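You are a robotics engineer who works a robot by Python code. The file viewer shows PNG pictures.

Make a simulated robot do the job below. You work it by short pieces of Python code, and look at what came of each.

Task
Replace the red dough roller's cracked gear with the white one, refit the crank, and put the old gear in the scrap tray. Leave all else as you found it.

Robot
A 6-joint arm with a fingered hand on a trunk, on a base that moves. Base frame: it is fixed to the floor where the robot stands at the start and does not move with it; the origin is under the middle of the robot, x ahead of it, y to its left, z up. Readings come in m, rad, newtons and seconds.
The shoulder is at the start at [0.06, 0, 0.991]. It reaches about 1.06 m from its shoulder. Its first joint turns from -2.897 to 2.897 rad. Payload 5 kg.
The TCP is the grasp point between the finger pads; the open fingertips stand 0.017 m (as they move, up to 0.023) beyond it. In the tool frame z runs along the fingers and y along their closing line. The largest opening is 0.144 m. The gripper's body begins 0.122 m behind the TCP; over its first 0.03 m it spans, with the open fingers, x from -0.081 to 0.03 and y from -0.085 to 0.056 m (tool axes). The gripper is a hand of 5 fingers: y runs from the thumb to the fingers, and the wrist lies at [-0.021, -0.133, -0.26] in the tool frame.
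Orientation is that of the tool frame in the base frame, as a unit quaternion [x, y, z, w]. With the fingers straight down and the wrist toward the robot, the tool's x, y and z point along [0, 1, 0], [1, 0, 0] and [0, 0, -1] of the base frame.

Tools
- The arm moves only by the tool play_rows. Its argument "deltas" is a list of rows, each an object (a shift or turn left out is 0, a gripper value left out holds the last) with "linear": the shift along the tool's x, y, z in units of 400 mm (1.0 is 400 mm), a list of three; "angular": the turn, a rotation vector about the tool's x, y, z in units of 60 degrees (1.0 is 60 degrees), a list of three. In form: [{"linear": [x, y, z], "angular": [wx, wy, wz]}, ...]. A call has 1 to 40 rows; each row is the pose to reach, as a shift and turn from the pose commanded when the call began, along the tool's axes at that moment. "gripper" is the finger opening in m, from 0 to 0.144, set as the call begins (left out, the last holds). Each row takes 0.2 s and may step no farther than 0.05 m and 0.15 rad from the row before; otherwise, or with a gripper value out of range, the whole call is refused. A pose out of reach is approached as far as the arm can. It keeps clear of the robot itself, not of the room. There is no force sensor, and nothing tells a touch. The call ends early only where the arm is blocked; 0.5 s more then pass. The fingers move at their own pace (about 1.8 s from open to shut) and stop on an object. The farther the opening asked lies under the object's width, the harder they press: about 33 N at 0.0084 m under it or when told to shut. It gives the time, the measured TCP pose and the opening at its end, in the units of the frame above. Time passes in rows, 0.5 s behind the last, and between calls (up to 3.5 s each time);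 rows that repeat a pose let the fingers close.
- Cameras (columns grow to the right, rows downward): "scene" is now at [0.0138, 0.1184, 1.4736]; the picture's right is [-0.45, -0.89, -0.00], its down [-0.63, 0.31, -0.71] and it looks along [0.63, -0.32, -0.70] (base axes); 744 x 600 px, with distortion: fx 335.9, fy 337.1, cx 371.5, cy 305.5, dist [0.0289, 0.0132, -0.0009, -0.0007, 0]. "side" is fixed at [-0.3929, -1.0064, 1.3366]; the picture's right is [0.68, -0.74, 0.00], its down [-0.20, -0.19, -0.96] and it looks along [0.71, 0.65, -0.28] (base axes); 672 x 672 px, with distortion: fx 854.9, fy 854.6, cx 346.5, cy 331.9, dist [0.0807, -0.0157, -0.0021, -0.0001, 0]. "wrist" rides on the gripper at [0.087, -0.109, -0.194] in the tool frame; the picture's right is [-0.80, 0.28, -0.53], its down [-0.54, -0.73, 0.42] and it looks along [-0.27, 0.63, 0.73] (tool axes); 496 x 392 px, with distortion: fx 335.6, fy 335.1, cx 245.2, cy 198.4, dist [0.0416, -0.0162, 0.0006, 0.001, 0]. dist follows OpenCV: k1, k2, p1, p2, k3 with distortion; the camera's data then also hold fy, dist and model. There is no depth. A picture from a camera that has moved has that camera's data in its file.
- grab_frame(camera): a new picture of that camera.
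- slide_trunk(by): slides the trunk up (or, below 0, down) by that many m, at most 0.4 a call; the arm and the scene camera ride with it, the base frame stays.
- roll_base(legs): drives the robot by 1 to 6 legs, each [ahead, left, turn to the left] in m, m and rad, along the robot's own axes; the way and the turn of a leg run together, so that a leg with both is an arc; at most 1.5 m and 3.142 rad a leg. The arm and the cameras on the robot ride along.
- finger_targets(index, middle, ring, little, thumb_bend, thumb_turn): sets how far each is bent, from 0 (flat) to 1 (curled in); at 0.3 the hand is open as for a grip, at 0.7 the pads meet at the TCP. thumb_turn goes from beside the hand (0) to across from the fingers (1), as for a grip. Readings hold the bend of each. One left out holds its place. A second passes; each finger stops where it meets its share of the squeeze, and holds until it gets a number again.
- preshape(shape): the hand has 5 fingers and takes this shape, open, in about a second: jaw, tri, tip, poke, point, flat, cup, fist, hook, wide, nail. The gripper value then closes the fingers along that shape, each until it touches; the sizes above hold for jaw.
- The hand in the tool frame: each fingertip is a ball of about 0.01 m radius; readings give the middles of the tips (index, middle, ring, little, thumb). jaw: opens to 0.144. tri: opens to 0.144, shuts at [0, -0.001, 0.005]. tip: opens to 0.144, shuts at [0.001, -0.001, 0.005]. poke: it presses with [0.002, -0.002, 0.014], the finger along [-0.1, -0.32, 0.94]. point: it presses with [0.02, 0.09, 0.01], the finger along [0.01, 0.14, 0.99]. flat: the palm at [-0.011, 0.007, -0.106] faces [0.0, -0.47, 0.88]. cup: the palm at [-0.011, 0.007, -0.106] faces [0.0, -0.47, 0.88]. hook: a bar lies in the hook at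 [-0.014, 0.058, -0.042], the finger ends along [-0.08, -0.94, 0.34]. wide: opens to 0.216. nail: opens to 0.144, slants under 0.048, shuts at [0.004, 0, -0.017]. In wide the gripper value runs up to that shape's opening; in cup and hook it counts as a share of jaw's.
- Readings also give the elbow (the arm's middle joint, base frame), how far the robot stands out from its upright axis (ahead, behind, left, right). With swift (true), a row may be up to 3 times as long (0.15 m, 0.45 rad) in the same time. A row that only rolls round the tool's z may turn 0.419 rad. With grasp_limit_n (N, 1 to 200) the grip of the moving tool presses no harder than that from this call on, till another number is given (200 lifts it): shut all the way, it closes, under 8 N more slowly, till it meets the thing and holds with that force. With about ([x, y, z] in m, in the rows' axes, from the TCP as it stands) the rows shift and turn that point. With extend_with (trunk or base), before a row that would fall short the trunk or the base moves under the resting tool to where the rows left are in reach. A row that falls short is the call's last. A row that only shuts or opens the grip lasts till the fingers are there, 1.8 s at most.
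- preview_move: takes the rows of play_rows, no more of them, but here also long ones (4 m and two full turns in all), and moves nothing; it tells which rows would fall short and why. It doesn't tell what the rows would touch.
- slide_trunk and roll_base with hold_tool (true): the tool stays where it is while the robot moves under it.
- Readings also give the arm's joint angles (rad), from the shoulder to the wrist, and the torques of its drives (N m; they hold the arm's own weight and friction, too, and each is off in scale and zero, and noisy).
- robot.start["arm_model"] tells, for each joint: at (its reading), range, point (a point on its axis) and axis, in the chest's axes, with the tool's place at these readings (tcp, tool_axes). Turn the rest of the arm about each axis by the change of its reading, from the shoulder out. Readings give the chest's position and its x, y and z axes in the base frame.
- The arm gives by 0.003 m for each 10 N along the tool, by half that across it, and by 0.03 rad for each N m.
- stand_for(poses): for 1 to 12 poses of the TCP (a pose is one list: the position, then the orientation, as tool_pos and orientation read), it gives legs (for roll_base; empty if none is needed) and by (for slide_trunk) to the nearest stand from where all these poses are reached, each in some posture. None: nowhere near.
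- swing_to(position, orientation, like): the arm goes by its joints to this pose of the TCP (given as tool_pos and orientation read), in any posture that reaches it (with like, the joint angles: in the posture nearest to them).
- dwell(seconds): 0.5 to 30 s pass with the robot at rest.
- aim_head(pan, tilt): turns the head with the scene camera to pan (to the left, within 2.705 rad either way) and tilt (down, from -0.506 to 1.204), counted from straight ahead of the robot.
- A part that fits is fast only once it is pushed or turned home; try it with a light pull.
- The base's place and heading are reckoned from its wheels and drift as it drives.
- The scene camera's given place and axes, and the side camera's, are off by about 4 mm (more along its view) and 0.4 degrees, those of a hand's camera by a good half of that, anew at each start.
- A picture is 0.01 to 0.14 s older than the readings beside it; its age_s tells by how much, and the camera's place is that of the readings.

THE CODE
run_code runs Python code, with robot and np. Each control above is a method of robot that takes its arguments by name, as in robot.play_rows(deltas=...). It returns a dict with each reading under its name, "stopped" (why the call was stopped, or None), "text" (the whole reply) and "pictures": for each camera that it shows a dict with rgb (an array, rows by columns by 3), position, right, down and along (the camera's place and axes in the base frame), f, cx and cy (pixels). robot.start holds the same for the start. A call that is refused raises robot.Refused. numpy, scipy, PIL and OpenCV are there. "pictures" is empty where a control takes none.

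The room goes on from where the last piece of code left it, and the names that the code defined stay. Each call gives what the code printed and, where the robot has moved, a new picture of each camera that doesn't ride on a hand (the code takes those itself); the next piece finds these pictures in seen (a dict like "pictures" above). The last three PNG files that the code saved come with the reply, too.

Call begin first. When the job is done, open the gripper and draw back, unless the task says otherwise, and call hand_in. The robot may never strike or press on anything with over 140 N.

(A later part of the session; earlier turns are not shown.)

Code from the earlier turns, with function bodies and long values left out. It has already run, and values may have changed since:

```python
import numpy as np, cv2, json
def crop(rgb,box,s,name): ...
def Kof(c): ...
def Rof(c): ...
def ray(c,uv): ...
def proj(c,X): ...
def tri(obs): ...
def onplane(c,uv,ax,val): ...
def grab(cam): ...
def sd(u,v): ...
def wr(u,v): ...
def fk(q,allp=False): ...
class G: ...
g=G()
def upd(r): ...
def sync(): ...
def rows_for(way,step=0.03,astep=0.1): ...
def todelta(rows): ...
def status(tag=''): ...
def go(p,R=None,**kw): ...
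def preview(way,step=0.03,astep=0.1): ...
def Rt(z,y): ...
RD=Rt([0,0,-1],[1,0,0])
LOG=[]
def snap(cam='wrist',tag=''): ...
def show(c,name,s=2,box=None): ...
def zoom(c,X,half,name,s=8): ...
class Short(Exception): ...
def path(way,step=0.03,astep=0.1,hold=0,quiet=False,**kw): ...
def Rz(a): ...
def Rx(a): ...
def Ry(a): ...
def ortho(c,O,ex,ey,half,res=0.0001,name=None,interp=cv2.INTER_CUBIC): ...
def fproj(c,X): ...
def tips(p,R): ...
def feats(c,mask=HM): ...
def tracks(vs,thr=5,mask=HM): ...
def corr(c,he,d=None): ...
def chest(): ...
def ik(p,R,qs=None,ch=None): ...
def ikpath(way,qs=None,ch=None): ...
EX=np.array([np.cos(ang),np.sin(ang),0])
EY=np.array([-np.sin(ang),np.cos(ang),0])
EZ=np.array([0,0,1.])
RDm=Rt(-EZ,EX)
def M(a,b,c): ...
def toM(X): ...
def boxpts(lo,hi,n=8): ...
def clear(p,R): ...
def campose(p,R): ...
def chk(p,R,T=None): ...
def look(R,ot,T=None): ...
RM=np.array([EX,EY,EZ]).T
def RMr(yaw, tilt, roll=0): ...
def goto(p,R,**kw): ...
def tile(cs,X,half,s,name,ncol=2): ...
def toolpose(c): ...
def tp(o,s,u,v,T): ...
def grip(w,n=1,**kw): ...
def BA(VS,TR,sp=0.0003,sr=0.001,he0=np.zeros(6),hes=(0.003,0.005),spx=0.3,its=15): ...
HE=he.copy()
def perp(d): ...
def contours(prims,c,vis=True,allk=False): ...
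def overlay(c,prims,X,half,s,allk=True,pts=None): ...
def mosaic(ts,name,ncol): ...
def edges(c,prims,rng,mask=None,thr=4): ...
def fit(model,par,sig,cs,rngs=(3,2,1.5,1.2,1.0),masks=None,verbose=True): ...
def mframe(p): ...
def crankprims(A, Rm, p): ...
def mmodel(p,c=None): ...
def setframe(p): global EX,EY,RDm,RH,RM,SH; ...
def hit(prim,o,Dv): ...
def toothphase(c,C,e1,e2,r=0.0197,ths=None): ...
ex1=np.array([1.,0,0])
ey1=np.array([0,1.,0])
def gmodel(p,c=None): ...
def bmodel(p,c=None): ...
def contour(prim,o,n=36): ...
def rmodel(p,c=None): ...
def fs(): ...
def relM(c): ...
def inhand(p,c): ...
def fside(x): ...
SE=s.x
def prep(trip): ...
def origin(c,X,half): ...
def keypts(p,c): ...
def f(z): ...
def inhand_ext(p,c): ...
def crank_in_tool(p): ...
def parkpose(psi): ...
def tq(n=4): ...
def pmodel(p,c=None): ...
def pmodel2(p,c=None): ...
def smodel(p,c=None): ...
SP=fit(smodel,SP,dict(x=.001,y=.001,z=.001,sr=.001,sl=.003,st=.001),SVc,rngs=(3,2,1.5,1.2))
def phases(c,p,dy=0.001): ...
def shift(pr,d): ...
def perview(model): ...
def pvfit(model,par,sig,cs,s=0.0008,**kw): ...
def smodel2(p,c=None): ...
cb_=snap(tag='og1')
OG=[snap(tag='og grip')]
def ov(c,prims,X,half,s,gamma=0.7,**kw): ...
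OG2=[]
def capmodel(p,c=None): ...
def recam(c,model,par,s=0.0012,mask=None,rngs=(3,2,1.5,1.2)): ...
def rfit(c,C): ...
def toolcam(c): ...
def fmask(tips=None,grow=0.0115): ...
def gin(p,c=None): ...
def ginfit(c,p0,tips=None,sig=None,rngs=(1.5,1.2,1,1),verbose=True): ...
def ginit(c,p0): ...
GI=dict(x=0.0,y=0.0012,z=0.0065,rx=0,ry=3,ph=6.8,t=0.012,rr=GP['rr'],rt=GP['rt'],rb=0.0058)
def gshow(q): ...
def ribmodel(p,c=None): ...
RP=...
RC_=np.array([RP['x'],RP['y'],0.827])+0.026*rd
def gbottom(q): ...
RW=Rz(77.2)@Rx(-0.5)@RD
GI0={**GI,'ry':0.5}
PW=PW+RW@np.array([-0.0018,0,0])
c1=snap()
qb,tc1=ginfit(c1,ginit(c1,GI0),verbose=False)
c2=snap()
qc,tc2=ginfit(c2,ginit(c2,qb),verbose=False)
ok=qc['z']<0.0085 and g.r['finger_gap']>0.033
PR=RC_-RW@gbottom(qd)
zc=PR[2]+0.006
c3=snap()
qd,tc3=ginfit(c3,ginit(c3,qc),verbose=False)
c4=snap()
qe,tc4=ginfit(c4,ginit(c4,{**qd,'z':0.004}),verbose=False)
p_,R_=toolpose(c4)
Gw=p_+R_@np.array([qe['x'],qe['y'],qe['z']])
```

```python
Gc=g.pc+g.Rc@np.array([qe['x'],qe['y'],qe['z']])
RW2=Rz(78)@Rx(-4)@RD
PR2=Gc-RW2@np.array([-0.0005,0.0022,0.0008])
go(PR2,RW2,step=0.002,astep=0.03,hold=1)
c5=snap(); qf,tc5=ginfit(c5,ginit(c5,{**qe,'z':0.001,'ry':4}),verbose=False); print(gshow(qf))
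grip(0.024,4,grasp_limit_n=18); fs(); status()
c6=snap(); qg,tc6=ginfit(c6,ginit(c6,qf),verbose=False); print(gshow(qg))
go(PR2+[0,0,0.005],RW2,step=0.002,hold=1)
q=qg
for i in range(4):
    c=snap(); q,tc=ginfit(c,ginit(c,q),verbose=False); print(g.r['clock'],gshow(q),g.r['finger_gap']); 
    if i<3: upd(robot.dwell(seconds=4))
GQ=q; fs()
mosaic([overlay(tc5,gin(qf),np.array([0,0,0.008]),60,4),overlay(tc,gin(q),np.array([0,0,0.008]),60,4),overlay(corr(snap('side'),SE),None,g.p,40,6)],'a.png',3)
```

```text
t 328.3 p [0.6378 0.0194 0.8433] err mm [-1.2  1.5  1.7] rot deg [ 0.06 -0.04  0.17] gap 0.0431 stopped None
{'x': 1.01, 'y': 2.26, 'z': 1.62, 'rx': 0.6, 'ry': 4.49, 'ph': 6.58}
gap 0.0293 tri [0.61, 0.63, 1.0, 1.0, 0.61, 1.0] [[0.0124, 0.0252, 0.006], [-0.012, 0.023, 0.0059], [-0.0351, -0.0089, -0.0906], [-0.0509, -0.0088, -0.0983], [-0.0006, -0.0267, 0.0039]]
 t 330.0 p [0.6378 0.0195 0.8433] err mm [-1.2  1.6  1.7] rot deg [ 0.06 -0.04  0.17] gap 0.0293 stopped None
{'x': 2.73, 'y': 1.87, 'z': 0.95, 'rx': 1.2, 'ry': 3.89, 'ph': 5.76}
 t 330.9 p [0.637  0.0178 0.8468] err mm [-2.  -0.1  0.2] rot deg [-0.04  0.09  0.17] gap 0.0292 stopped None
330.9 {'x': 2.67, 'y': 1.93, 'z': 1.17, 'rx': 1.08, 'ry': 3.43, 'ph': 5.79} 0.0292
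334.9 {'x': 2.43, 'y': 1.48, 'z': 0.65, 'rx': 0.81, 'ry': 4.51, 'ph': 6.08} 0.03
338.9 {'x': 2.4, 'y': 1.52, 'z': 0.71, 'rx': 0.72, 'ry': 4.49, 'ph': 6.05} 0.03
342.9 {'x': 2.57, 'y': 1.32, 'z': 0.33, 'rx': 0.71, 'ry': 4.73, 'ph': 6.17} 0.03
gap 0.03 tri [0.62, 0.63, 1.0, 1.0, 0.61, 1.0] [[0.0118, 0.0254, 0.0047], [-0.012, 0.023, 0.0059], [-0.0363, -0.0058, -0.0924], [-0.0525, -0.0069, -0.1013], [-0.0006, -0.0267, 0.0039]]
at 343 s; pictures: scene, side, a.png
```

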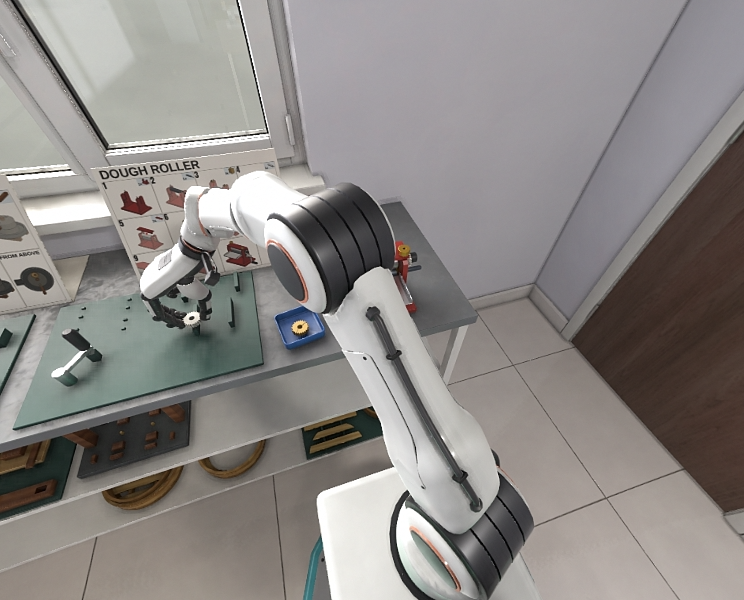

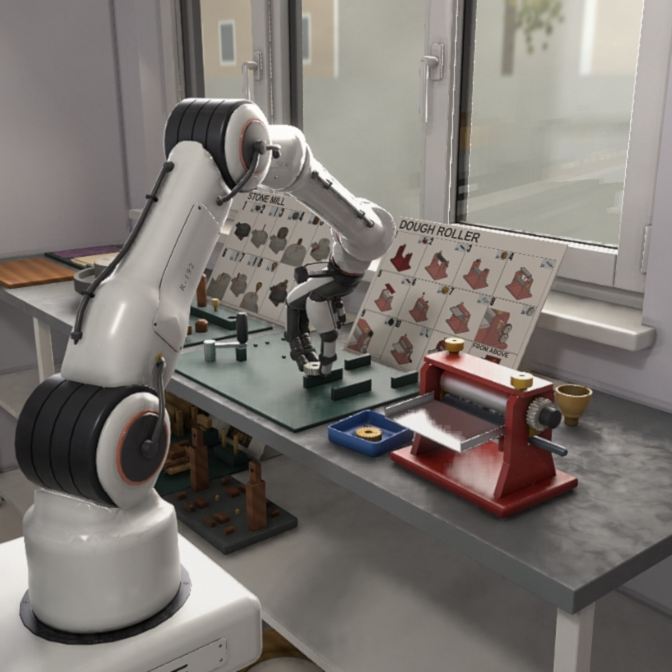

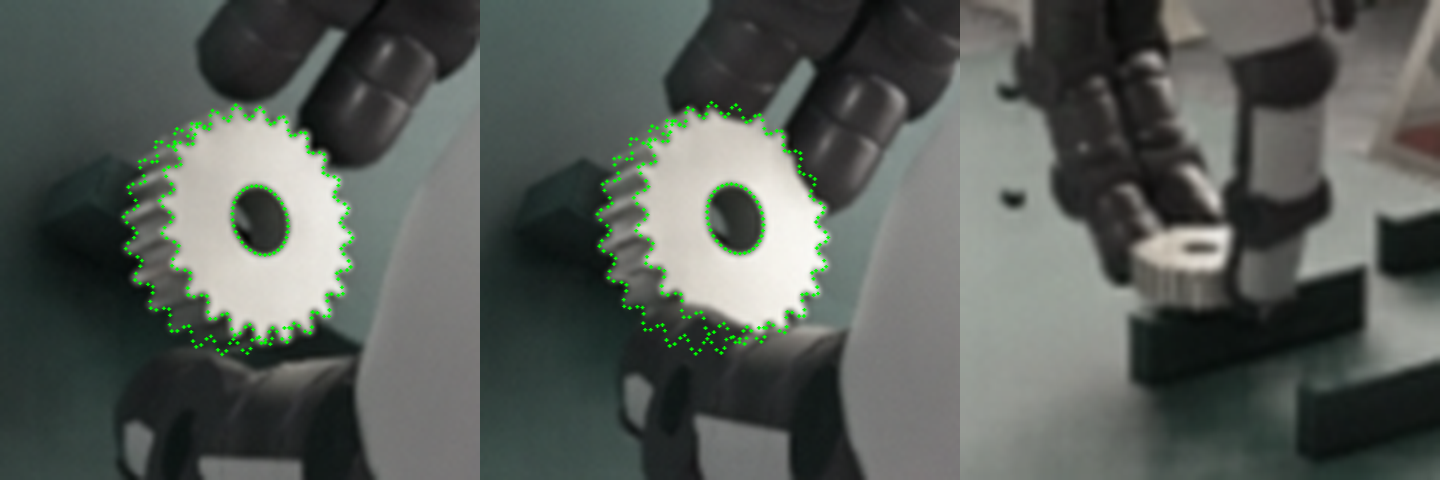

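```python
def Rins(q,rho):
    Rg=Rx(q['rx'])@Ry(q['ry']);return Rt(EY,np.cos(np.radians(rho))*EX+np.sin(np.radians(rho))*EZ)@Rg.T
def pins(q,R,s,dx=0,dz=0):  # outer face centre at s outside its seat
    return M(dx,-s,dz)-R@np.array([q['x'],q['y'],q['z']])
path([(PR2+[0,0,0.018],RW2),([0.57,0.04,0.86],Rz(15)@RD)],step=0.015,astep=0.09)
c=snap(); q,tc=ginfit(c,ginit(c,GQ),verbose=False); print(gshow(q),g.r['finger_gap'])
assert abs(q['z']-GQ['z'])<0.0015 and g.r['finger_gap']>0.027
GQ=q; RI=Rins(GQ,4.7)
way=[([0.56,-0.02,0.98],Rz(10)@RD),([0.55,-0.22,1.06],RDm),([0.54,-0.46,1.06],RMr(0,5)),(M(0,-0.085,0.15),RMr(0,40)),(pins(GQ,RI,0.085,0,0.03),RI),(pins(GQ,RI,0.065),RI)]
ikpath(way+[(pins(GQ,RI,0),RI)])
path(way[:5],step=0.028,astep=0.08); go(*way[5],step=0.01,hold=1)
c=snap(tag='ins0'); q,tc=ginfit(c,ginit(c,GQ),verbose=False); print(gshow(q),g.r['finger_gap']); GQ=q
mosaic([ov(c,smodel2(SP)[:3],M(0,-0.03,0.005),80,5,gamma=0.8),overlay(tc,gin(q),np.array([0,0,0.008]),80,5)],'a.png',2)
```

```text
t 346.2 p [0.5694 0.0406 0.8598] err mm [-0.6  0.6 -0.2] rot deg [-0.   -0.   -0.05] gap 0.03 stopped None
{'x': 2.37, 'y': 1.63, 'z': 1.03, 'rx': 0.8, 'ry': 4.0, 'ph': 5.85} 0.03
[ 0.56 -0.02  0.98] q [-0.63  0.07  0.    1.84 -0.51  0.74  0.32] e 0.0000  min|q6| 0.54 elbow [ 0.08 -0.25  1.34] wrist [ 0.43 -0.06  1.24]
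[ 0.55 -0.22  1.06] q [-0.31 -0.15  0.    1.87 -0.52  0.95  0.21] e 0.0000  min|q6| 0.78 elbow [ 0.01 -0.28  1.35] wrist [ 0.42 -0.22  1.32]
[ 0.54 -0.46  1.06] q [ 0.34 -0.06  0.    1.8   0.09  0.97 -0.7 ] e 0.0000  min|q6| 0.89 elbow [ 0.04 -0.29  1.35] wrist [ 0.4  -0.48  1.32]
[ 0.513 -0.583  1.033] q [ 0.8   0.36  0.    1.52  0.49  1.57 -1.28] e 0.0000  min|q6| 1.09 elbow [ 0.12 -0.41  1.31] wrist [ 0.35 -0.74  1.22]
[ 0.512 -0.584  0.911] q [ 0.89  0.94  0.    1.45  0.69  2.12 -1.66] e 0.0000  min|q6| 1.66 elbow [ 0.18 -0.55  1.17] wrist [ 0.33 -0.82  0.9 ]
[ 0.515 -0.564  0.881] q [ 0.87  0.97  0.    1.49  0.72  2.08 -1.71] e 0.0000  min|q6| 2.08 elbow [ 0.19 -0.55  1.16] wrist [ 0.34 -0.8   0.87]
[ 0.526 -0.5    0.881] q [ 0.79  0.88  0.    1.68  0.82  1.99 -1.75] e 0.0000  min|q6| 1.99 elbow [ 0.2  -0.52  1.19] wrist [ 0.35 -0.73  0.87]
 t 356.0 p [ 0.5133 -0.5836  0.9114] err mm [1.5 0.  0.4] rot deg [ 0.1  -0.23 -0.03] gap 0.0304 stopped None
 t 357.2 p [ 0.5164 -0.5628  0.8822] err mm [1.1 1.1 1.2] rot deg [ 0.1  -0.23 -0.03] gap 0.0297 stopped None
{'x': 3.81, 'y': 1.02, 'z': 0.89, 'rx': 0.03, 'ry': 4.72, 'ph': -8.09} 0.0297
at 357 s; pictures: scene, side, a.png
```

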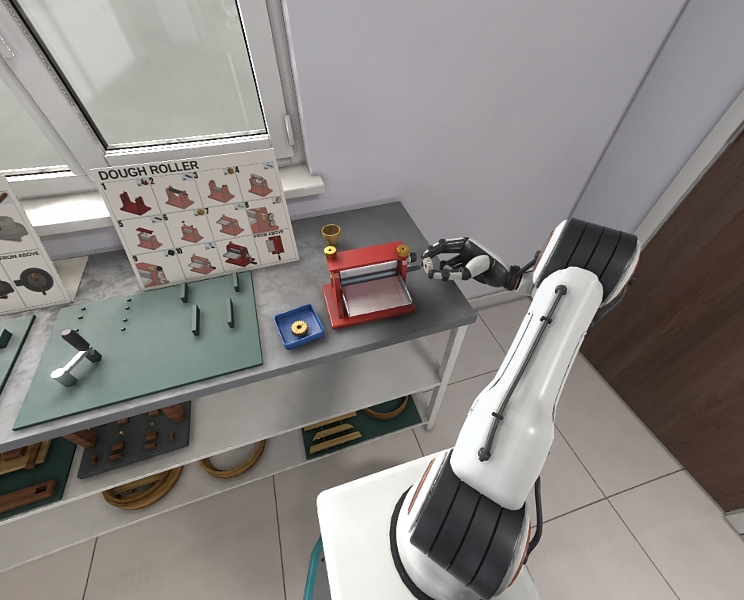

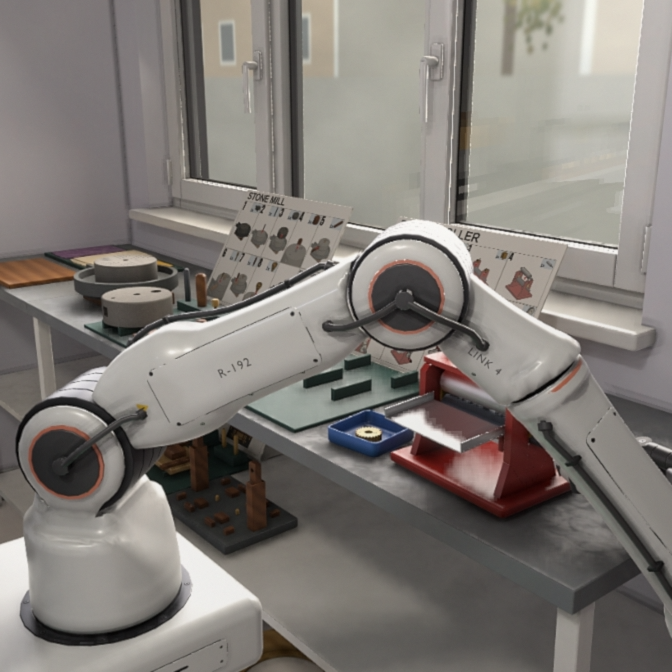

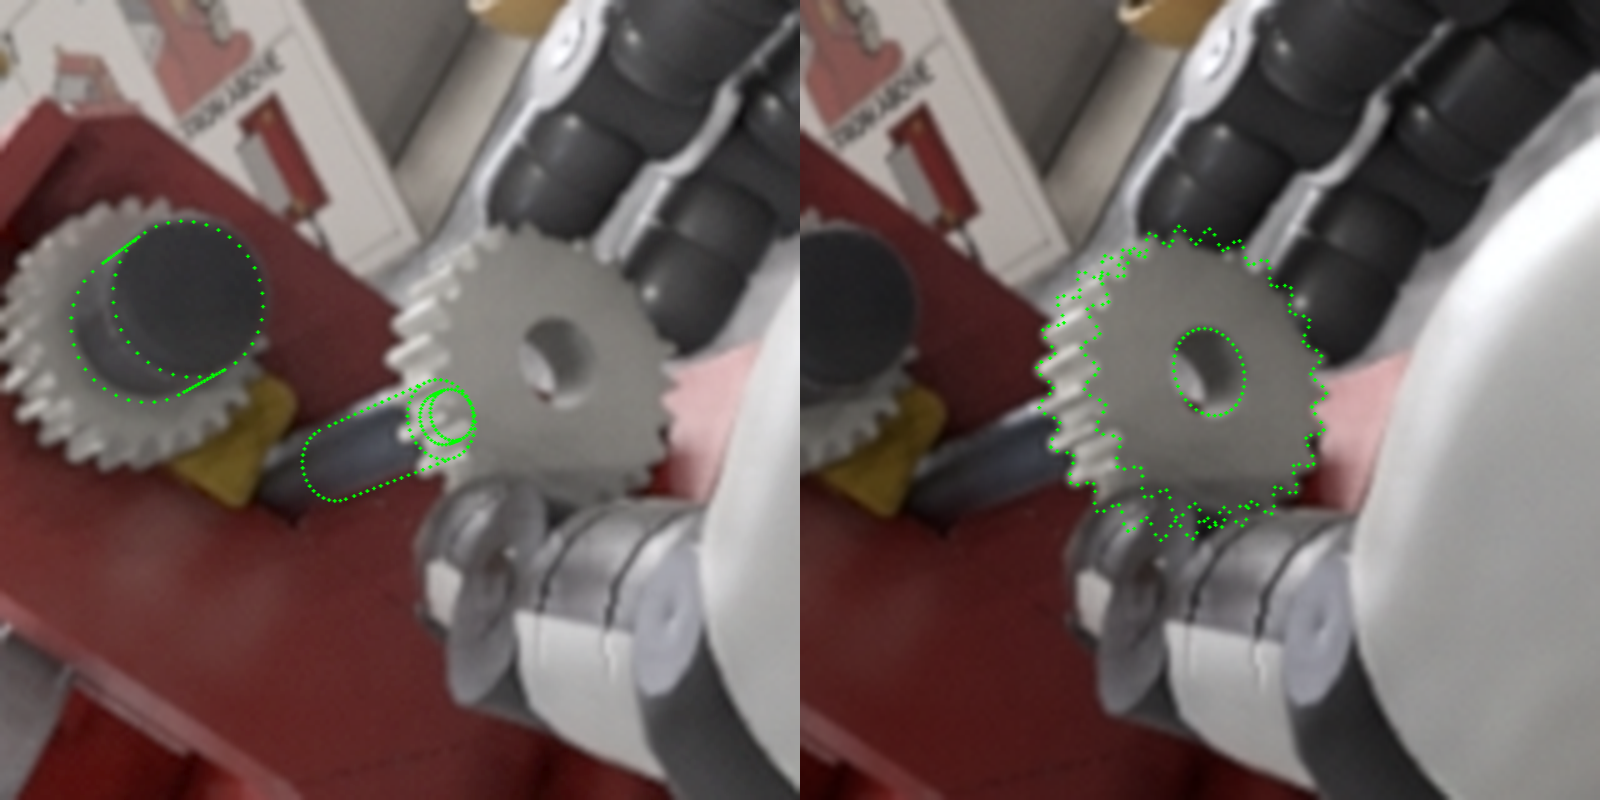

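```python
def machvis(p,c=None):
    A,Rm=mframe(p);ex,ey,ez=Rm.T;U=A+ez*p['cd']+ex*p['cx']
    return [('cyl',A+ey*0.012,A-ey*(p['sl']-0.003),p['sr'],'s'),('cyl',U,U-ey*p['cl'],p['cr'],'abs')]+(c.get('occ',[]) if c else [])
def gworld(q,c):
    p_,R_=toolpose(c);C=p_+R_@np.array([q['x'],q['y'],q['z']]);Rg=R_@Rx(q['rx'])@Ry(q['ry']);return C,Rg
def align(c,q,tips=None,verbose=True):
    C,Rg=gworld(q,c);n=Rg[:,2];cc=corr(c,HE);cc.pop('f32',None);cc['occ']=[('cyl',C+n*0.013,C-n*0.001,0.0225,'')]
    m=fit(machvis,SP,dict(x=.001,y=.001,z=.001),[cc],rngs=(3,2,1.5,1.2),verbose=False,masks=[fmask(tips)]);d=np.array([m[k]-SP[k] for k in 'xyz'])
    o=toM(C-d);i=toM(C+n*0.012-d);nm=RM.T@n;ey=RM.T@Rg[:,1];phw=(q['ph']+np.degrees(np.arctan2(ey[2],ey[0]))+7.5)%15-7.5
    if verbose: print('d',np.round(d*1000,1),'outer',np.round(o*1000,1),'inner',np.round(i*1000,1),'tilt x,z deg',np.round(np.degrees(nm[[0,2]]),1),'phase',round(phw,1))
    cc['gamma']=0.8;cc['m']=m;return o,i,nm,phw,cc
tipsO=[[0.0113,0.0271,0.0046],[-0.0136,0.0231,0.0058],0*EZ,0*EZ,[-0.0007,-0.0243,0.0039]]
for k in OG2[:3]:
    qq,_=ginfit(k,ginit(k,{**GI,'x':0,'y':0.001,'z':0.001,'ry':9}) if k is OG2[2] else {**GI,'x':-0.0005,'y':0.0015,'z':0.001,'ry':8,'ph':toothphase(toolcam(k),np.array([-0.0005,0.0015,0.001]),ey1,ex1,0.0195,np.radians(np.arange(-105,-45,15/16)))[0]},tips=tipsO,rngs=(2.5,2,1.5,1.2,1),verbose=False);print(gshow(qq));align(k,qq,tipsO)
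print('white');o,i,nm,phw,cc=align(c,GQ)
```

```text
{'x': 1.45, 'y': 2.03, 'z': 1.08, 'rx': 1.85, 'ry': 8.67, 'ph': -7.17}
d [ 2.2  0.8 -0.9] outer [ -0.8 -21.1   1.3] inner [-1.2 -9.1  1.5] tilt x,z deg [-2.   0.9] phase 7.4
{'x': 2.04, 'y': 1.5, 'z': -0.03, 'rx': 1.99, 'ry': 7.59, 'ph': 7.78}
d [-0.2  0.2 -0.2] outer [ -0.7 -35.4   2.1] inner [ -1.2 -23.4   2. ] tilt x,z deg [-2.2 -0.2] phase 7.3
{'x': 1.65, 'y': 2.06, 'z': 0.39, 'rx': 1.66, 'ry': 6.91, 'ph': 7.11}
d [ 1.4  0.7 -0.7] outer [ -0.6 -47.3   2. ] inner [ -1.  -35.4   1.8] tilt x,z deg [-1.9 -0.8] phase 6.6
white
d [ 1.8  1.7 -0.3] outer [ -1.1 -67.7   1.4] inner [ -0.9 -55.7   1.6] tilt x,z deg [0.7 0.9] phase -3.1
at 357 s; pictures: none, as the robot has not moved
```

```python
def adjust(dx,dz,ds,rx=0,rz=0,roll=0,q=None,**kw):
    q=q or GQ;gt=np.array([q['x'],q['y'],q['z']]);C=g.pc+g.Rc@gt
    R=RM@Rx(rx)@Rz(rz)@Ry(-roll)@RM.T@g.Rc
    return go(C+dx*EX+dz*EZ+ds*EY-R@gt,R,**kw)
def look_g():
    global GQ
    c=snap(tag='ins'); q,tc=ginfit(c,GQ,rngs=(2,1.5,1.2,1),verbose=False); print(g.r['clock'],gshow(q),g.r['finger_gap'],'tq',g.r['joint torques'],'errM',np.round((relM(c)-toM(g.pc))*1000,1)); GQ=q
    return align(c,q)
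adjust(0.0003,-0.0005,0.016,rx=-0.5,rz=0.7,roll=-2.0,step=0.006,hold=1,quiet=True); res=[look_g()]
for ds in (0.004,0.003,0.004):
    adjust(0,0,ds,step=0.002,hold=1,quiet=True); res.append(look_g())
    if (relM(LOG[-1])-toM(g.pc))[1]<-0.0025: break
mosaic([overlay(r_[4],None,M(0,-0.03,0.005),64,5) for r_ in res],'a.png',2)
```

```text
358.2 {'x': 4.03, 'y': 0.44, 'z': -0.12, 'rx': -0.42, 'ry': 3.87, 'ph': -8.62} 0.0297 tq [-0.1, -32.85, -0.26, -10.46, 2.55, 2.85, -0.21] errM [-1.  -0.5 -0.4]
d [0.6 0.9 0.2] outer [ -2.6 -52.3   0.6] inner [ -2.5 -40.3   0.5] tilt x,z deg [ 0.4 -0.6] phase -5.7
359.3 {'x': 4.42, 'y': 0.36, 'z': -0.64, 'rx': 0.41, 'ry': 5.97, 'ph': -9.32} 0.0303 tq [-1.35, -30.77, -0.1, -10.16, 1.98, 2.3, -0.2] errM [ 0.5 -0.8 -0.3]
d [ 1.3  0.9 -0.7] outer [ -1.8 -49.    1.2] inner [ -1.9 -37.    1.5] tilt x,z deg [-0.4  1.5] phase -6.5
360.0 {'x': 4.45, 'y': 0.39, 'z': -1.34, 'rx': 0.92, 'ry': 7.82, 'ph': -9.78} 0.0304 tq [-2.33, -30.61, 0.19, -9.77, 1.39, 1.96, -0.31] errM [ 0.  -3.   0.2]
d [ 0.9  0.2 -0.2] outer [ -2.  -48.5   1.3] inner [ -2.2 -36.5   2. ] tilt x,z deg [-0.9  3.5] phase -7.0
at 360 s; pictures: scene, side, a.png
```

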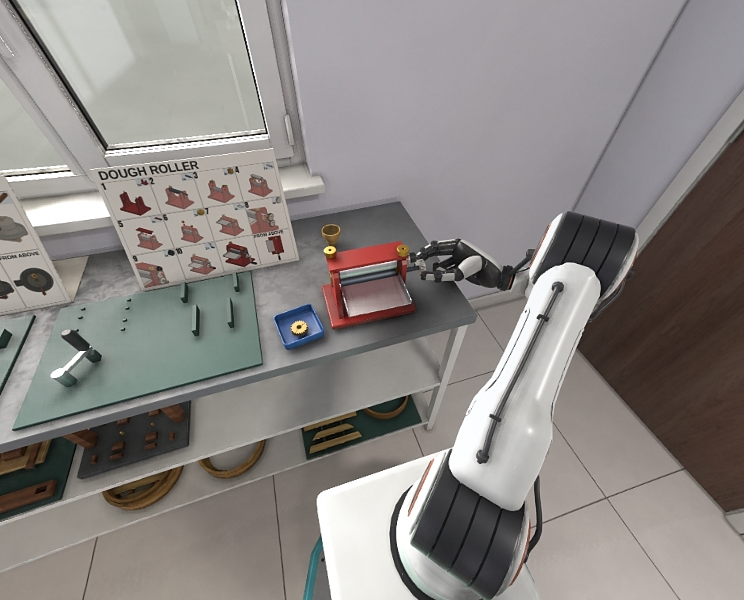

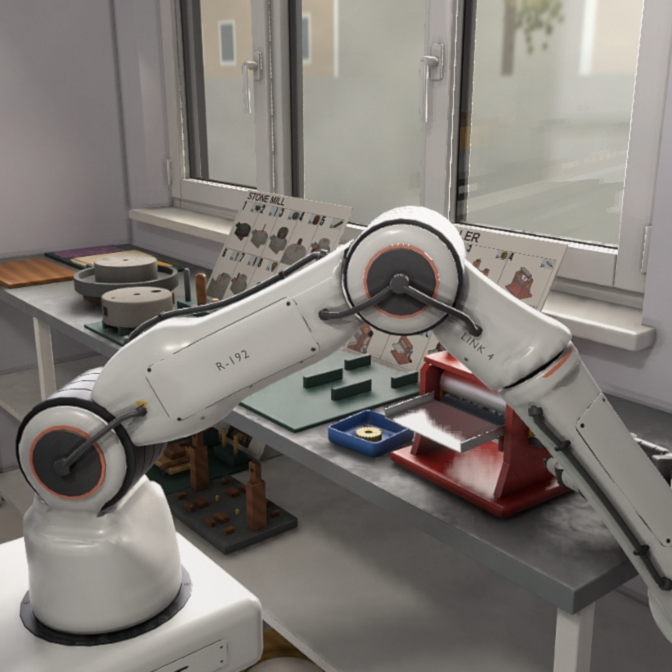

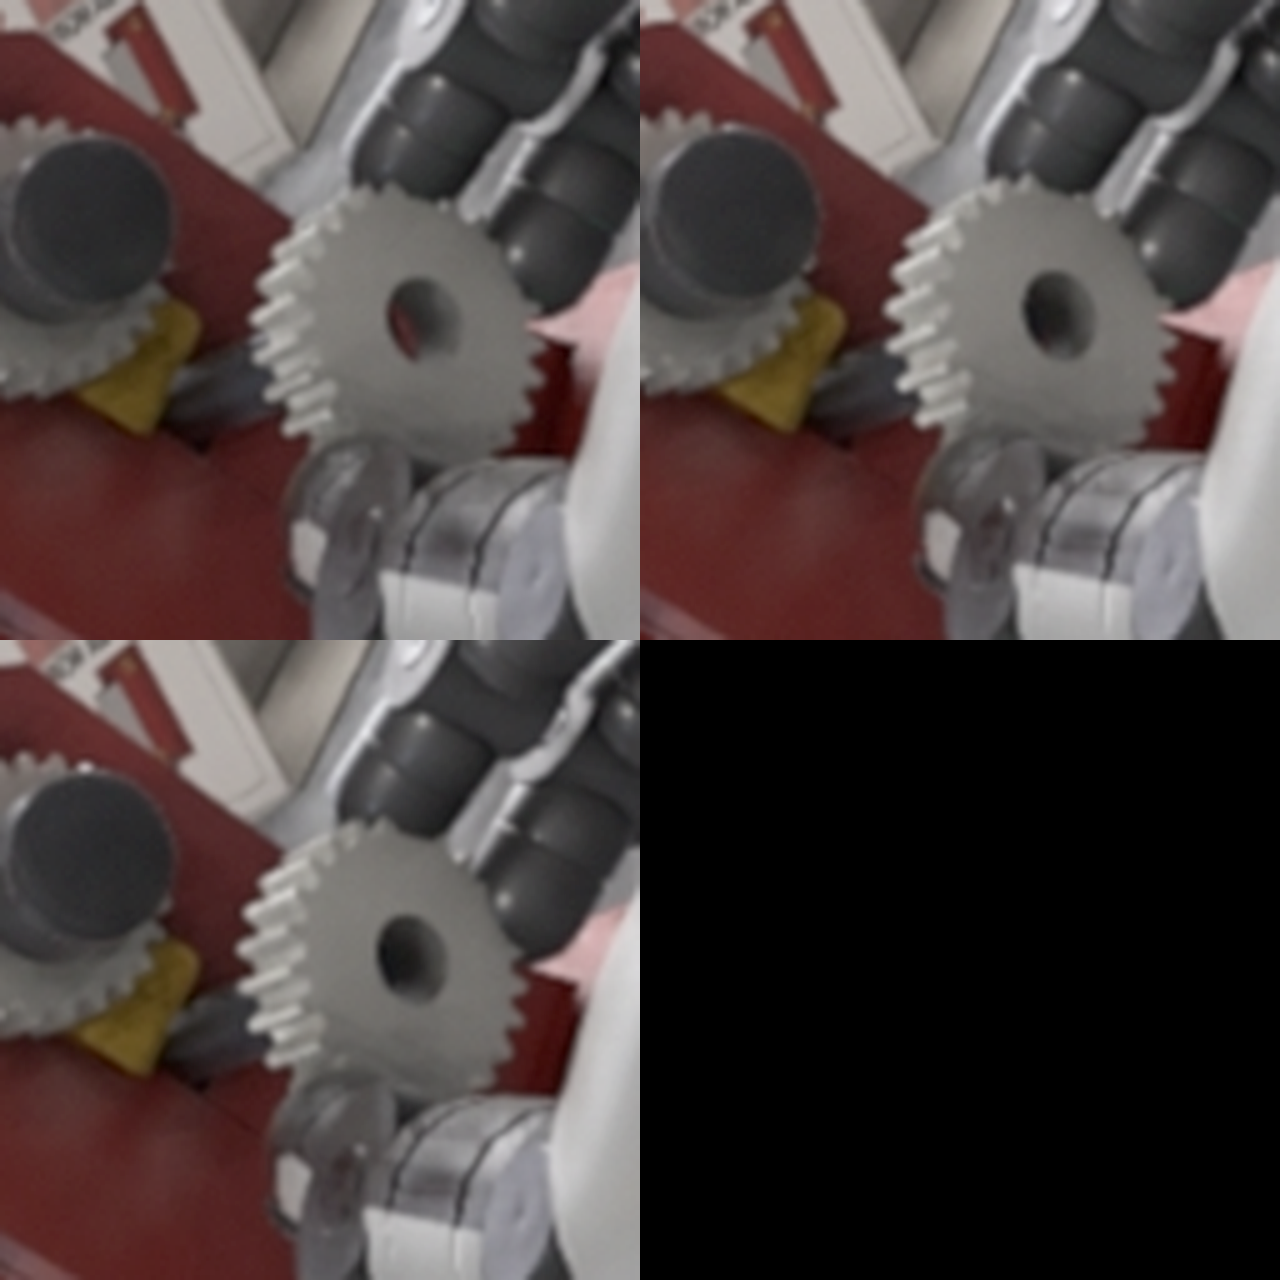

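```python
def jac(q,pt_tool):
    cp,cR=chest();J=[]
    for i in [0,1,3,4,5,6]:
        a,B=fk(q);a2,B2=fk(q+1e-5*np.eye(7)[i]);J.append(cR@((a2+B2@pt_tool)-(a+B@pt_tool))/1e-5)
    return np.array(J)
SIG=np.array([0.4,0.5,0.35,0.1,0.12,0.06])
def force(t0,t1=None,pt=np.array([0,0,0.012])):
    t1=np.array(g.r['joint torques'] if t1 is None else t1);dt=(t1-np.array(t0))[[0,1,3,4,5,6]];J=jac(g.q,pt)
    F=np.linalg.lstsq(J/SIG[:,None],-dt/SIG,rcond=None)[0];return np.round(RM.T@F,1)
TF=np.array([-0.1,-32.5,-0.26,-10.46,2.55,2.85,-0.21])
print('force on tool (EX,EY,EZ)',force(TF,[-1.35,-30.77,-0.1,-10.16,1.98,2.3,-0.2]),force(TF))
J=jac(g.q,np.array([0,0,0.012]))@RM;print(J,np.sqrt(np.diag(np.linalg.inv((J/SIG[:,None]).T@(J/SIG[:,None])))))
```

```text
force on tool (EX,EY,EZ) [-0.1 -2.2  1.7] [ 0.8 -4.1  2.7]
[[-0.1574 -0.5347 -0.0002]
 [-0.0755  0.0808 -0.4796]
 [-0.1995  0.2139 -0.1737]
 [ 0.2121 -0.109   0.1737]
 [ 0.0092 -0.013   0.2874]
 [ 0.0141 -0.0086  0.0589]] [0.601  0.6508 0.3897]
at 360 s; pictures: none, as the robot has not moved
```

```python
adjust(0.0012,0.0014,-0.006,step=0.003,hold=1,quiet=True); res=[look_g()]; TF=np.array(g.r['joint torques'])
o,i,nm,phw,cc=res[-1]
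tx,tz=np.degrees(nm[[0,2]]); ex_,ez_=-0.001-i[0],0.002-i[2]; print('corr',ex_,ez_,tx,tz)
adjust(np.clip(ex_,-.001,.001),np.clip(ez_,-.001,.001),0.002,rx=-np.clip(tz,-3,3)*0.8,rz=np.clip(tx+0.5,-2,2)*0.8,step=0.002,hold=1,quiet=True); res.append(look_g()); print(force(TF))
for ds in (0.003,0.003,0.004,0.004):
    adjust(0,0,ds,step=0.002,hold=1,quiet=True); res.append(look_g()); F=force(TF); print(F)
    if F[1]<-4: break
mosaic([overlay(r_[4],None,M(0,-0.03,0.005),60,4) for r_ in res],'a.png',3)
```

```text
360.9 {'x': 4.34, 'y': 0.28, 'z': -1.01, 'rx': 0.29, 'ry': 4.92, 'ph': -9.19} 0.0303 tq [-0.14, -31.97, -0.37, -10.95, 2.51, 2.96, -0.04] errM [-0.3 -0.2 -0.2]
d [ 0.6  0.8 -0.3] outer [ -1.4 -51.7   2.4] inner [ -1.5 -39.7   2.5] tilt x,z deg [-0.3  0.5] phase -6.4
corr 0.00047386353062725214 -0.00048215976794197153 -0.34764973549143885 0.46589896035468176
361.9 {'x': 4.16, 'y': 0.47, 'z': -0.69, 'rx': 0.81, 'ry': 5.12, 'ph': -9.06} 0.0303 tq [-1.15, -32.15, 0.02, -10.63, 2.51, 2.68, -0.1] errM [-0.3  0.   0.4]
d [1.5 1.3 0.1] outer [ -0.3 -49.3   2.3] inner [ -0.5 -37.3   2.4] tilt x,z deg [-0.9  0.3] phase -6.5
[-1.4 -1.5  0.8]
362.6 {'x': 3.71, 'y': 0.04, 'z': -1.33, 'rx': 1.85, 'ry': 5.55, 'ph': -9.54} 0.031 tq [-2.86, -31.88, -0.4, -10.8, 2.67, 2.8, -0.15] errM [ 0.2 -1.6  1.3]
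d [1.5 0.8 0.2] outer [ -0.5 -48.3   2.1] inner [ -0.9 -36.3   2.3] tilt x,z deg [-1.9  0.7] phase -7.0
[-3.3 -4.   0.6]
363.3 {'x': 3.81, 'y': 0.04, 'z': -1.12, 'rx': 0.56, 'ry': 6.35, 'ph': -9.08} 0.0309 tq [-1.73, -31.09, 0.09, -10.32, 2.53, 2.08, -0.18] errM [-1.5 -0.5 -0.3]
d [ 0.2  1.7 -0.6] outer [ -1.2 -44.2   1.6] inner [ -1.4 -32.2   2. ] tilt x,z deg [-0.9  1.6] phase -6.5
[-3.5 -2.1  3. ]
364.0 {'x': 3.9, 'y': 0.06, 'z': -1.08, 'rx': 0.77, 'ry': 5.8, 'ph': -9.35} 0.0309 tq [-1.9, -31.16, -0.24, -10.17, 2.58, 2.24, -0.2] errM [-1.  -0.9  0.1]
d [ 0.7 -0.3  0.5] outer [ -1.1 -40.5   1.7] inner [ -1.3 -28.5   1.9] tilt x,z deg [-0.9  0.9] phase -6.8
[-3.4 -2.5  2.5]
364.7 {'x': 3.84, 'y': 0.14, 'z': -1.1, 'rx': 0.31, 'ry': 5.18, 'ph': -9.38} 0.0309 tq [-0.87, -31.74, -0.35, -10.34, 2.46, 2.6, -0.06] errM [-1.3 -0.3  1.1]
d [1.  1.7 0.9] outer [ -1.6 -35.6   1.9] inner [ -1.7 -23.6   2. ] tilt x,z deg [-0.4  0.4] phase -6.9
[-1.1 -1.2  1.1]
at 365 s; pictures: scene, side, a.png
```

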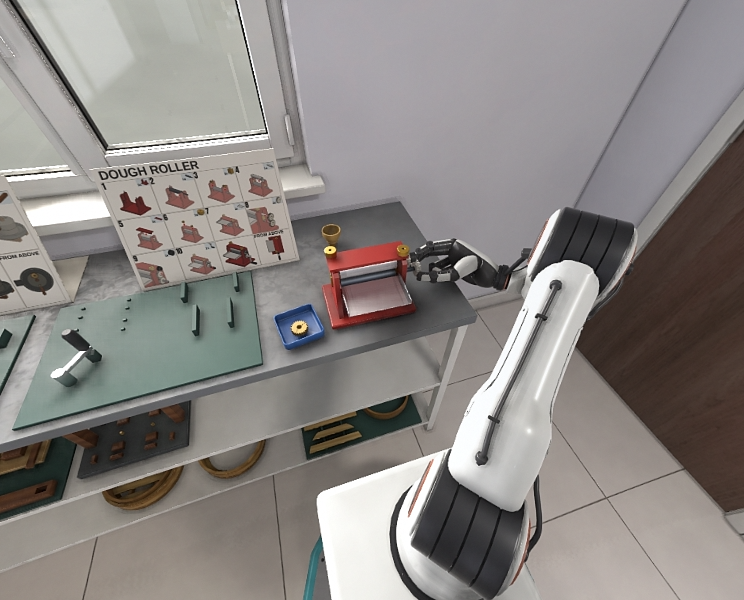

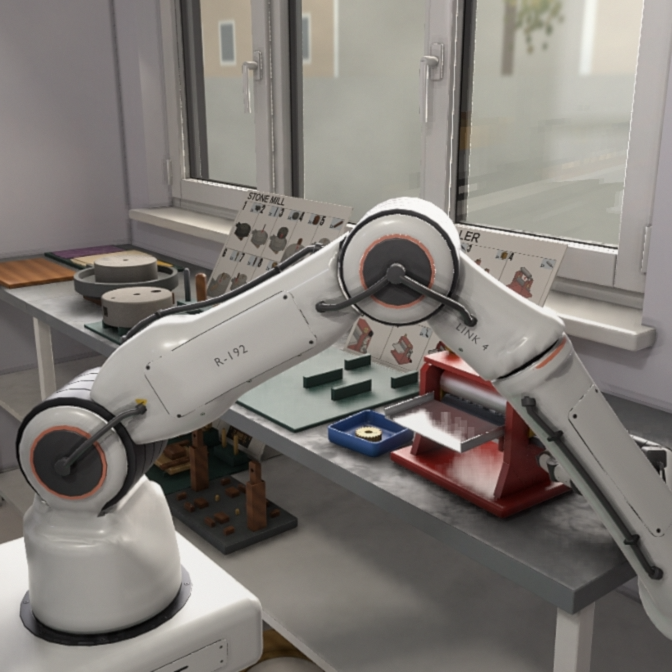

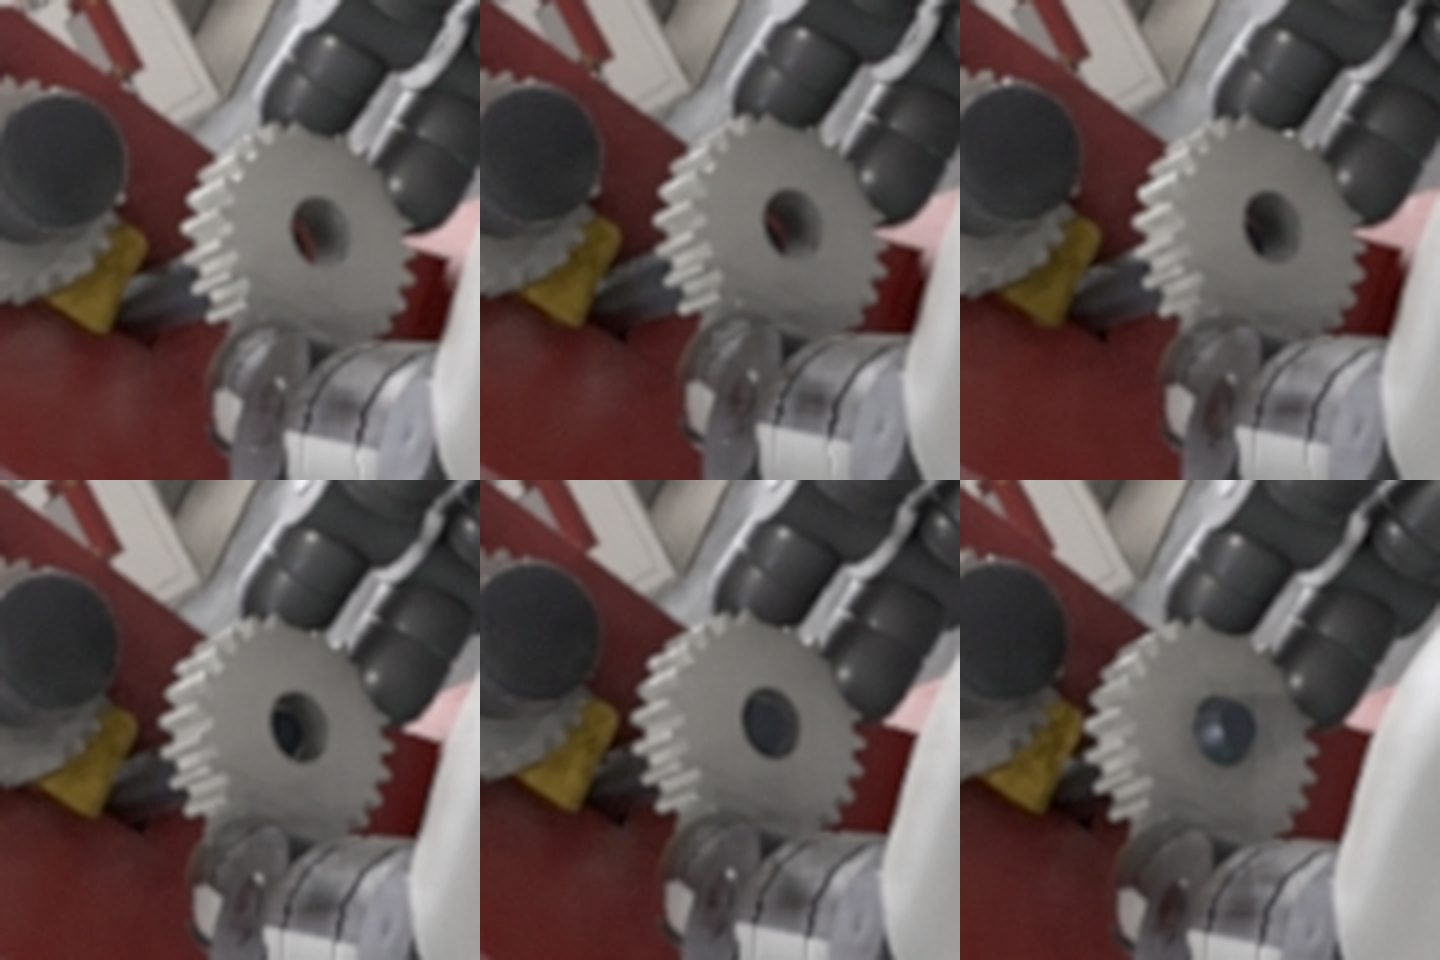

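```python
adjust(-0.0004,0.0003,0.0215,roll=1.4,step=0.003,hold=1,quiet=True); res=[look_g()]; print(force(TF))
for ds in (0.003,0.003,0.003):
    adjust(0,0,ds,step=0.002,hold=1,quiet=True); res.append(look_g()); F=force(TF); print(F)
    if F[1]<-4.5: break
mosaic([overlay(r_[4],None,M(0,-0.01,0.012),52,6) for r_ in res],'a.png',2); fs()
```

```text
366.7 {'x': 3.33, 'y': 0.61, 'z': 0.23, 'rx': 0.39, 'ry': 3.98, 'ph': -8.96} 0.0307 tq [-1.39, -31.94, 0.11, -10.65, 2.83, 2.87, -0.05] errM [-0.1 -0.3  0.3]
d [ 2.3  2.1 -0.4] outer [ -1.5 -14.3   1.7] inner [-1.6 -2.3  1.6] tilt x,z deg [-0.6 -0.6] phase -4.8
[-2.5 -1.9  0.3]
367.4 {'x': 3.24, 'y': 0.76, 'z': 0.57, 'rx': 0.64, 'ry': 3.5, 'ph': -9.35} 0.0307 tq [-1.81, -32.05, -0.07, -10.24, 2.92, 2.83, -0.02] errM [-0.3 -0.2 -0.1]
d [ 2.5  2.  -1.2] outer [ -1.4 -11.1   1.6] inner [-1.6  0.9  1.4] tilt x,z deg [-0.7 -1.1] phase -5.3
[-3.2 -2.7  0.3]
368.3 {'x': 3.22, 'y': 0.72, 'z': 0.52, 'rx': -0.49, 'ry': 3.29, 'ph': -9.29} 0.0307 tq [-1.7, -31.9, 0.03, -10.58, 2.78, 2.93, -0.07] errM [-0.7 -0.3  1.1]
d [1.5 2.5 0.6] outer [-1.4 -8.3  1.5] inner [-1.3  3.7  1.3] tilt x,z deg [ 0.4 -1.2] phase -5.1
[-2.5 -2.5  0.2]
369.1 {'x': 3.12, 'y': 0.74, 'z': 0.64, 'rx': -0.16, 'ry': 3.39, 'ph': -9.29} 0.0307 tq [-0.73, -31.78, -0.13, -10.2, 2.67, 3.09, -0.05] errM [-0.  -0.5  0.8]
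d [ 2.6  1.3 -0.4] outer [-1.3 -4.9  1.5] inner [-1.2  7.1  1.3] tilt x,z deg [ 0.1 -1.3] phase -5.1
[-0.8 -1.2 -0.3]
gap 0.0307 tri [0.62, 0.64, 1.0, 1.0, 0.61, 1.0] [[0.0104, 0.0242, 0.0044], [-0.013, 0.0201, 0.0051], [-0.0363, -0.0058, -0.0924], [-0.0525, -0.0069, -0.1013], [-0.0008, -0.0258, 0.0037]]
at 369 s; pictures: scene, side, a.png
```

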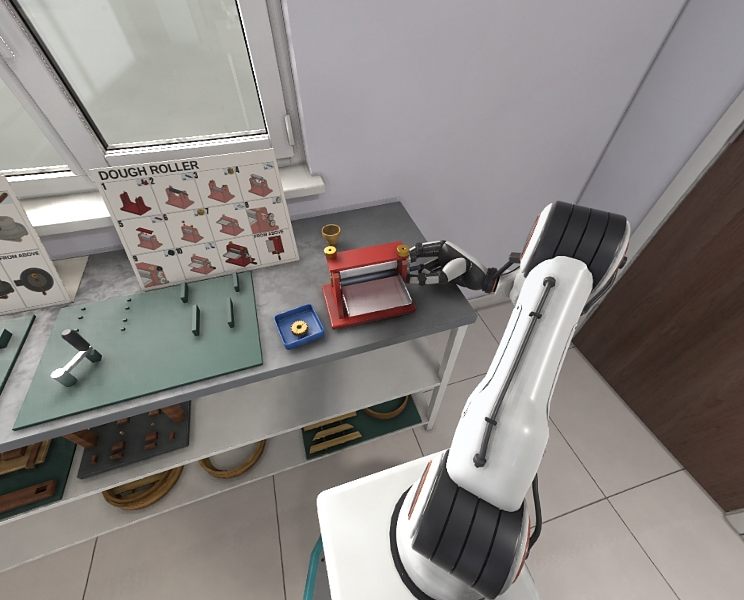

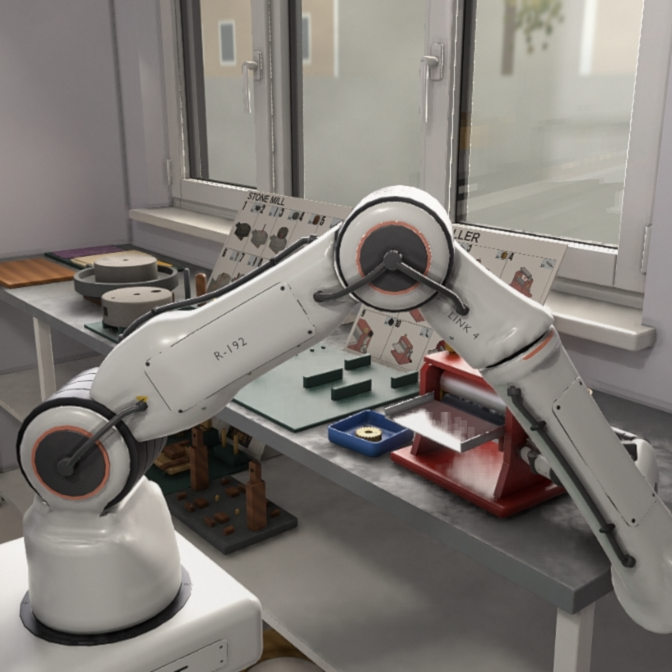

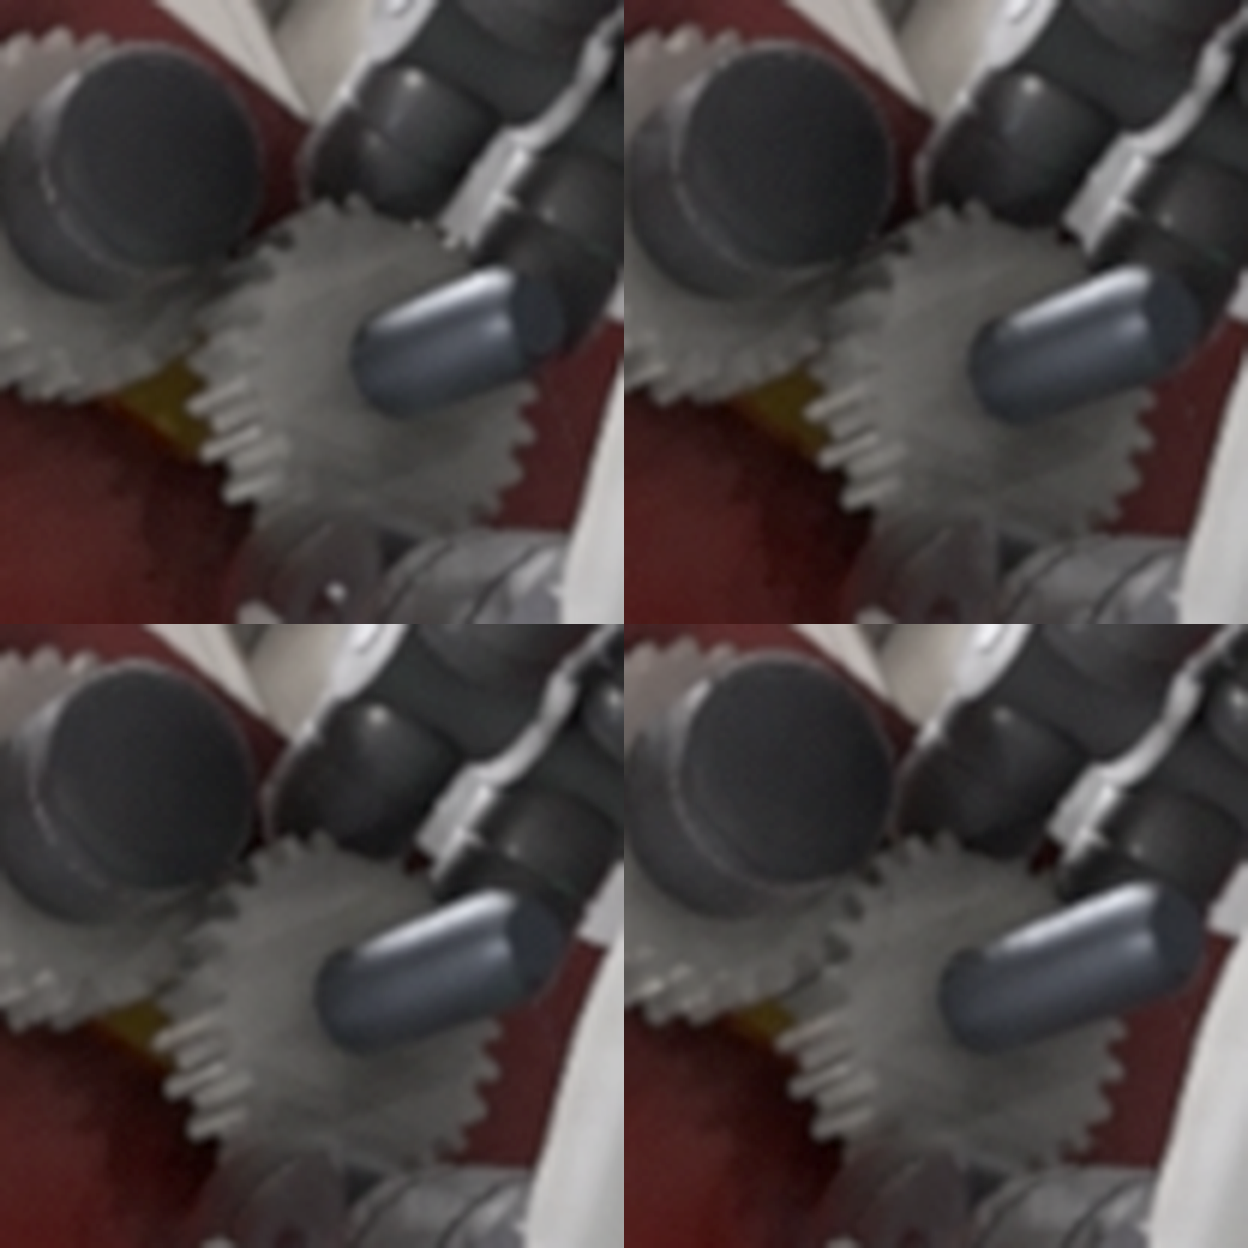

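```python
tips1=[[0.0131,0.0373,0.0066],[-0.0127,0.0218,0.0056],0*EZ,0*EZ,[0.0008,-0.0267,0.0037]]
for k,tp_ in ((cb_,[[0.012,0.0425,0.006],[-0.0125,0.0422,0.005],0*EZ,0*EZ,[0,-0.044,0.004]]),(OG[0],tips1)):
    p0={**GI,'x':0.001,'y':0.0015,'z':0.0,'ry':8}; p0['ph']=toothphase(toolcam(k),np.array([0.001,0.0015,0.0]),ey1,ex1,0.0195,np.radians(np.arange(-105,-45,15/16)))[0]
    qq,_=ginfit(k,p0,tips=tp_,rngs=(2.5,2,1.5,1.2,1),verbose=False);print('old seated',gshow(qq));align(k,qq,tp_)
res=[]
for ds in (0.002,0.002,0.002,0.002,0.002,0.002):
    adjust(0,0,ds,step=0.002,hold=1,quiet=True); res.append(look_g()); F=force(TF); print('F',F,'cmd',np.round(toM(g.pc)*1000,1))
    if F[1]<-10: break
mosaic([overlay(r_[4],None,M(0,-0.01,0.012),52,5) for r_ in res],'a.png',3); fs()
```

```text
old seated {'x': 0.52, 'y': 1.1, 'z': 1.81, 'rx': -1.03, 'ry': 7.44, 'ph': -4.41}
d [ 0.8  1.  -0.1] outer [-0.9 -1.1  0.4] inner [-0.7 10.9  0.3] tilt x,z deg [ 1.  -0.3] phase -4.4
old seated {'x': 1.06, 'y': 1.4, 'z': 1.68, 'rx': 0.38, 'ry': 7.97, 'ph': -9.2}
d [ 2.2 -0.2  0.1] outer [-0.5 -2.1  0.9] inner [-0.5  9.9  1. ] tilt x,z deg [-0.1  0.1] phase 5.2
369.6 {'x': 3.16, 'y': 0.6, 'z': 0.49, 'rx': 1.68, 'ry': 3.64, 'ph': -9.42} 0.0307 tq [-2.6, -31.55, -0.25, -10.22, 2.78, 2.93, -0.11] errM [-0.6 -1.  -0.1]
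d [ 1.1  1.2 -0.6] outer [-1.3 -3.4  1.5] inner [-1.7  8.5  1.3] tilt x,z deg [-1.8 -1. ] phase -5.4
F [-3.2 -4.1  0.3] cmd [ 0.1 -0.7 -1.7]
370.1 {'x': 3.25, 'y': 0.51, 'z': 0.35, 'rx': 1.14, 'ry': 4.39, 'ph': -8.48} 0.0303 tq [-4.35, -31.73, -0.38, -8.92, 1.82, 2.9, -0.16] errM [-0.2 -2.6  0.1]
d [ 1.7  1.2 -0.2] outer [-1.3 -3.2  1.7] inner [-1.5  8.8  1.6] tilt x,z deg [-1.  -0.2] phase -4.5
F [-0.6 -7.9 -0.1] cmd [ 0.1  1.3 -1.7]
370.6 {'x': 3.26, 'y': 0.27, 'z': 0.15, 'rx': 1.34, 'ry': 4.49, 'ph': -8.39} 0.0303 tq [-6.7, -32.26, -0.5, -8.78, 1.58, 2.98, -0.09] errM [-0.1 -4.4  0.1]
d [ 1.7  1.3 -0.1] outer [-1.5 -3.3  1.6] inner [-1.7  8.6  1.6] tilt x,z deg [-1.1 -0. ] phase -4.4
F [ -1.4 -12.   -0.9] cmd [ 0.1  3.3 -1.7]
gap 0.0303 tri [0.63, 0.64, 1.0, 1.0, 0.61, 1.0] [[0.0104, 0.0242, 0.0044], [-0.0123, 0.0214, 0.0047], [-0.0363, -0.0058, -0.0924], [-0.0525, -0.0069, -0.1013], [-0.0009, -0.0268, 0.0036]]
at 371 s; pictures: scene, side, a.png
```

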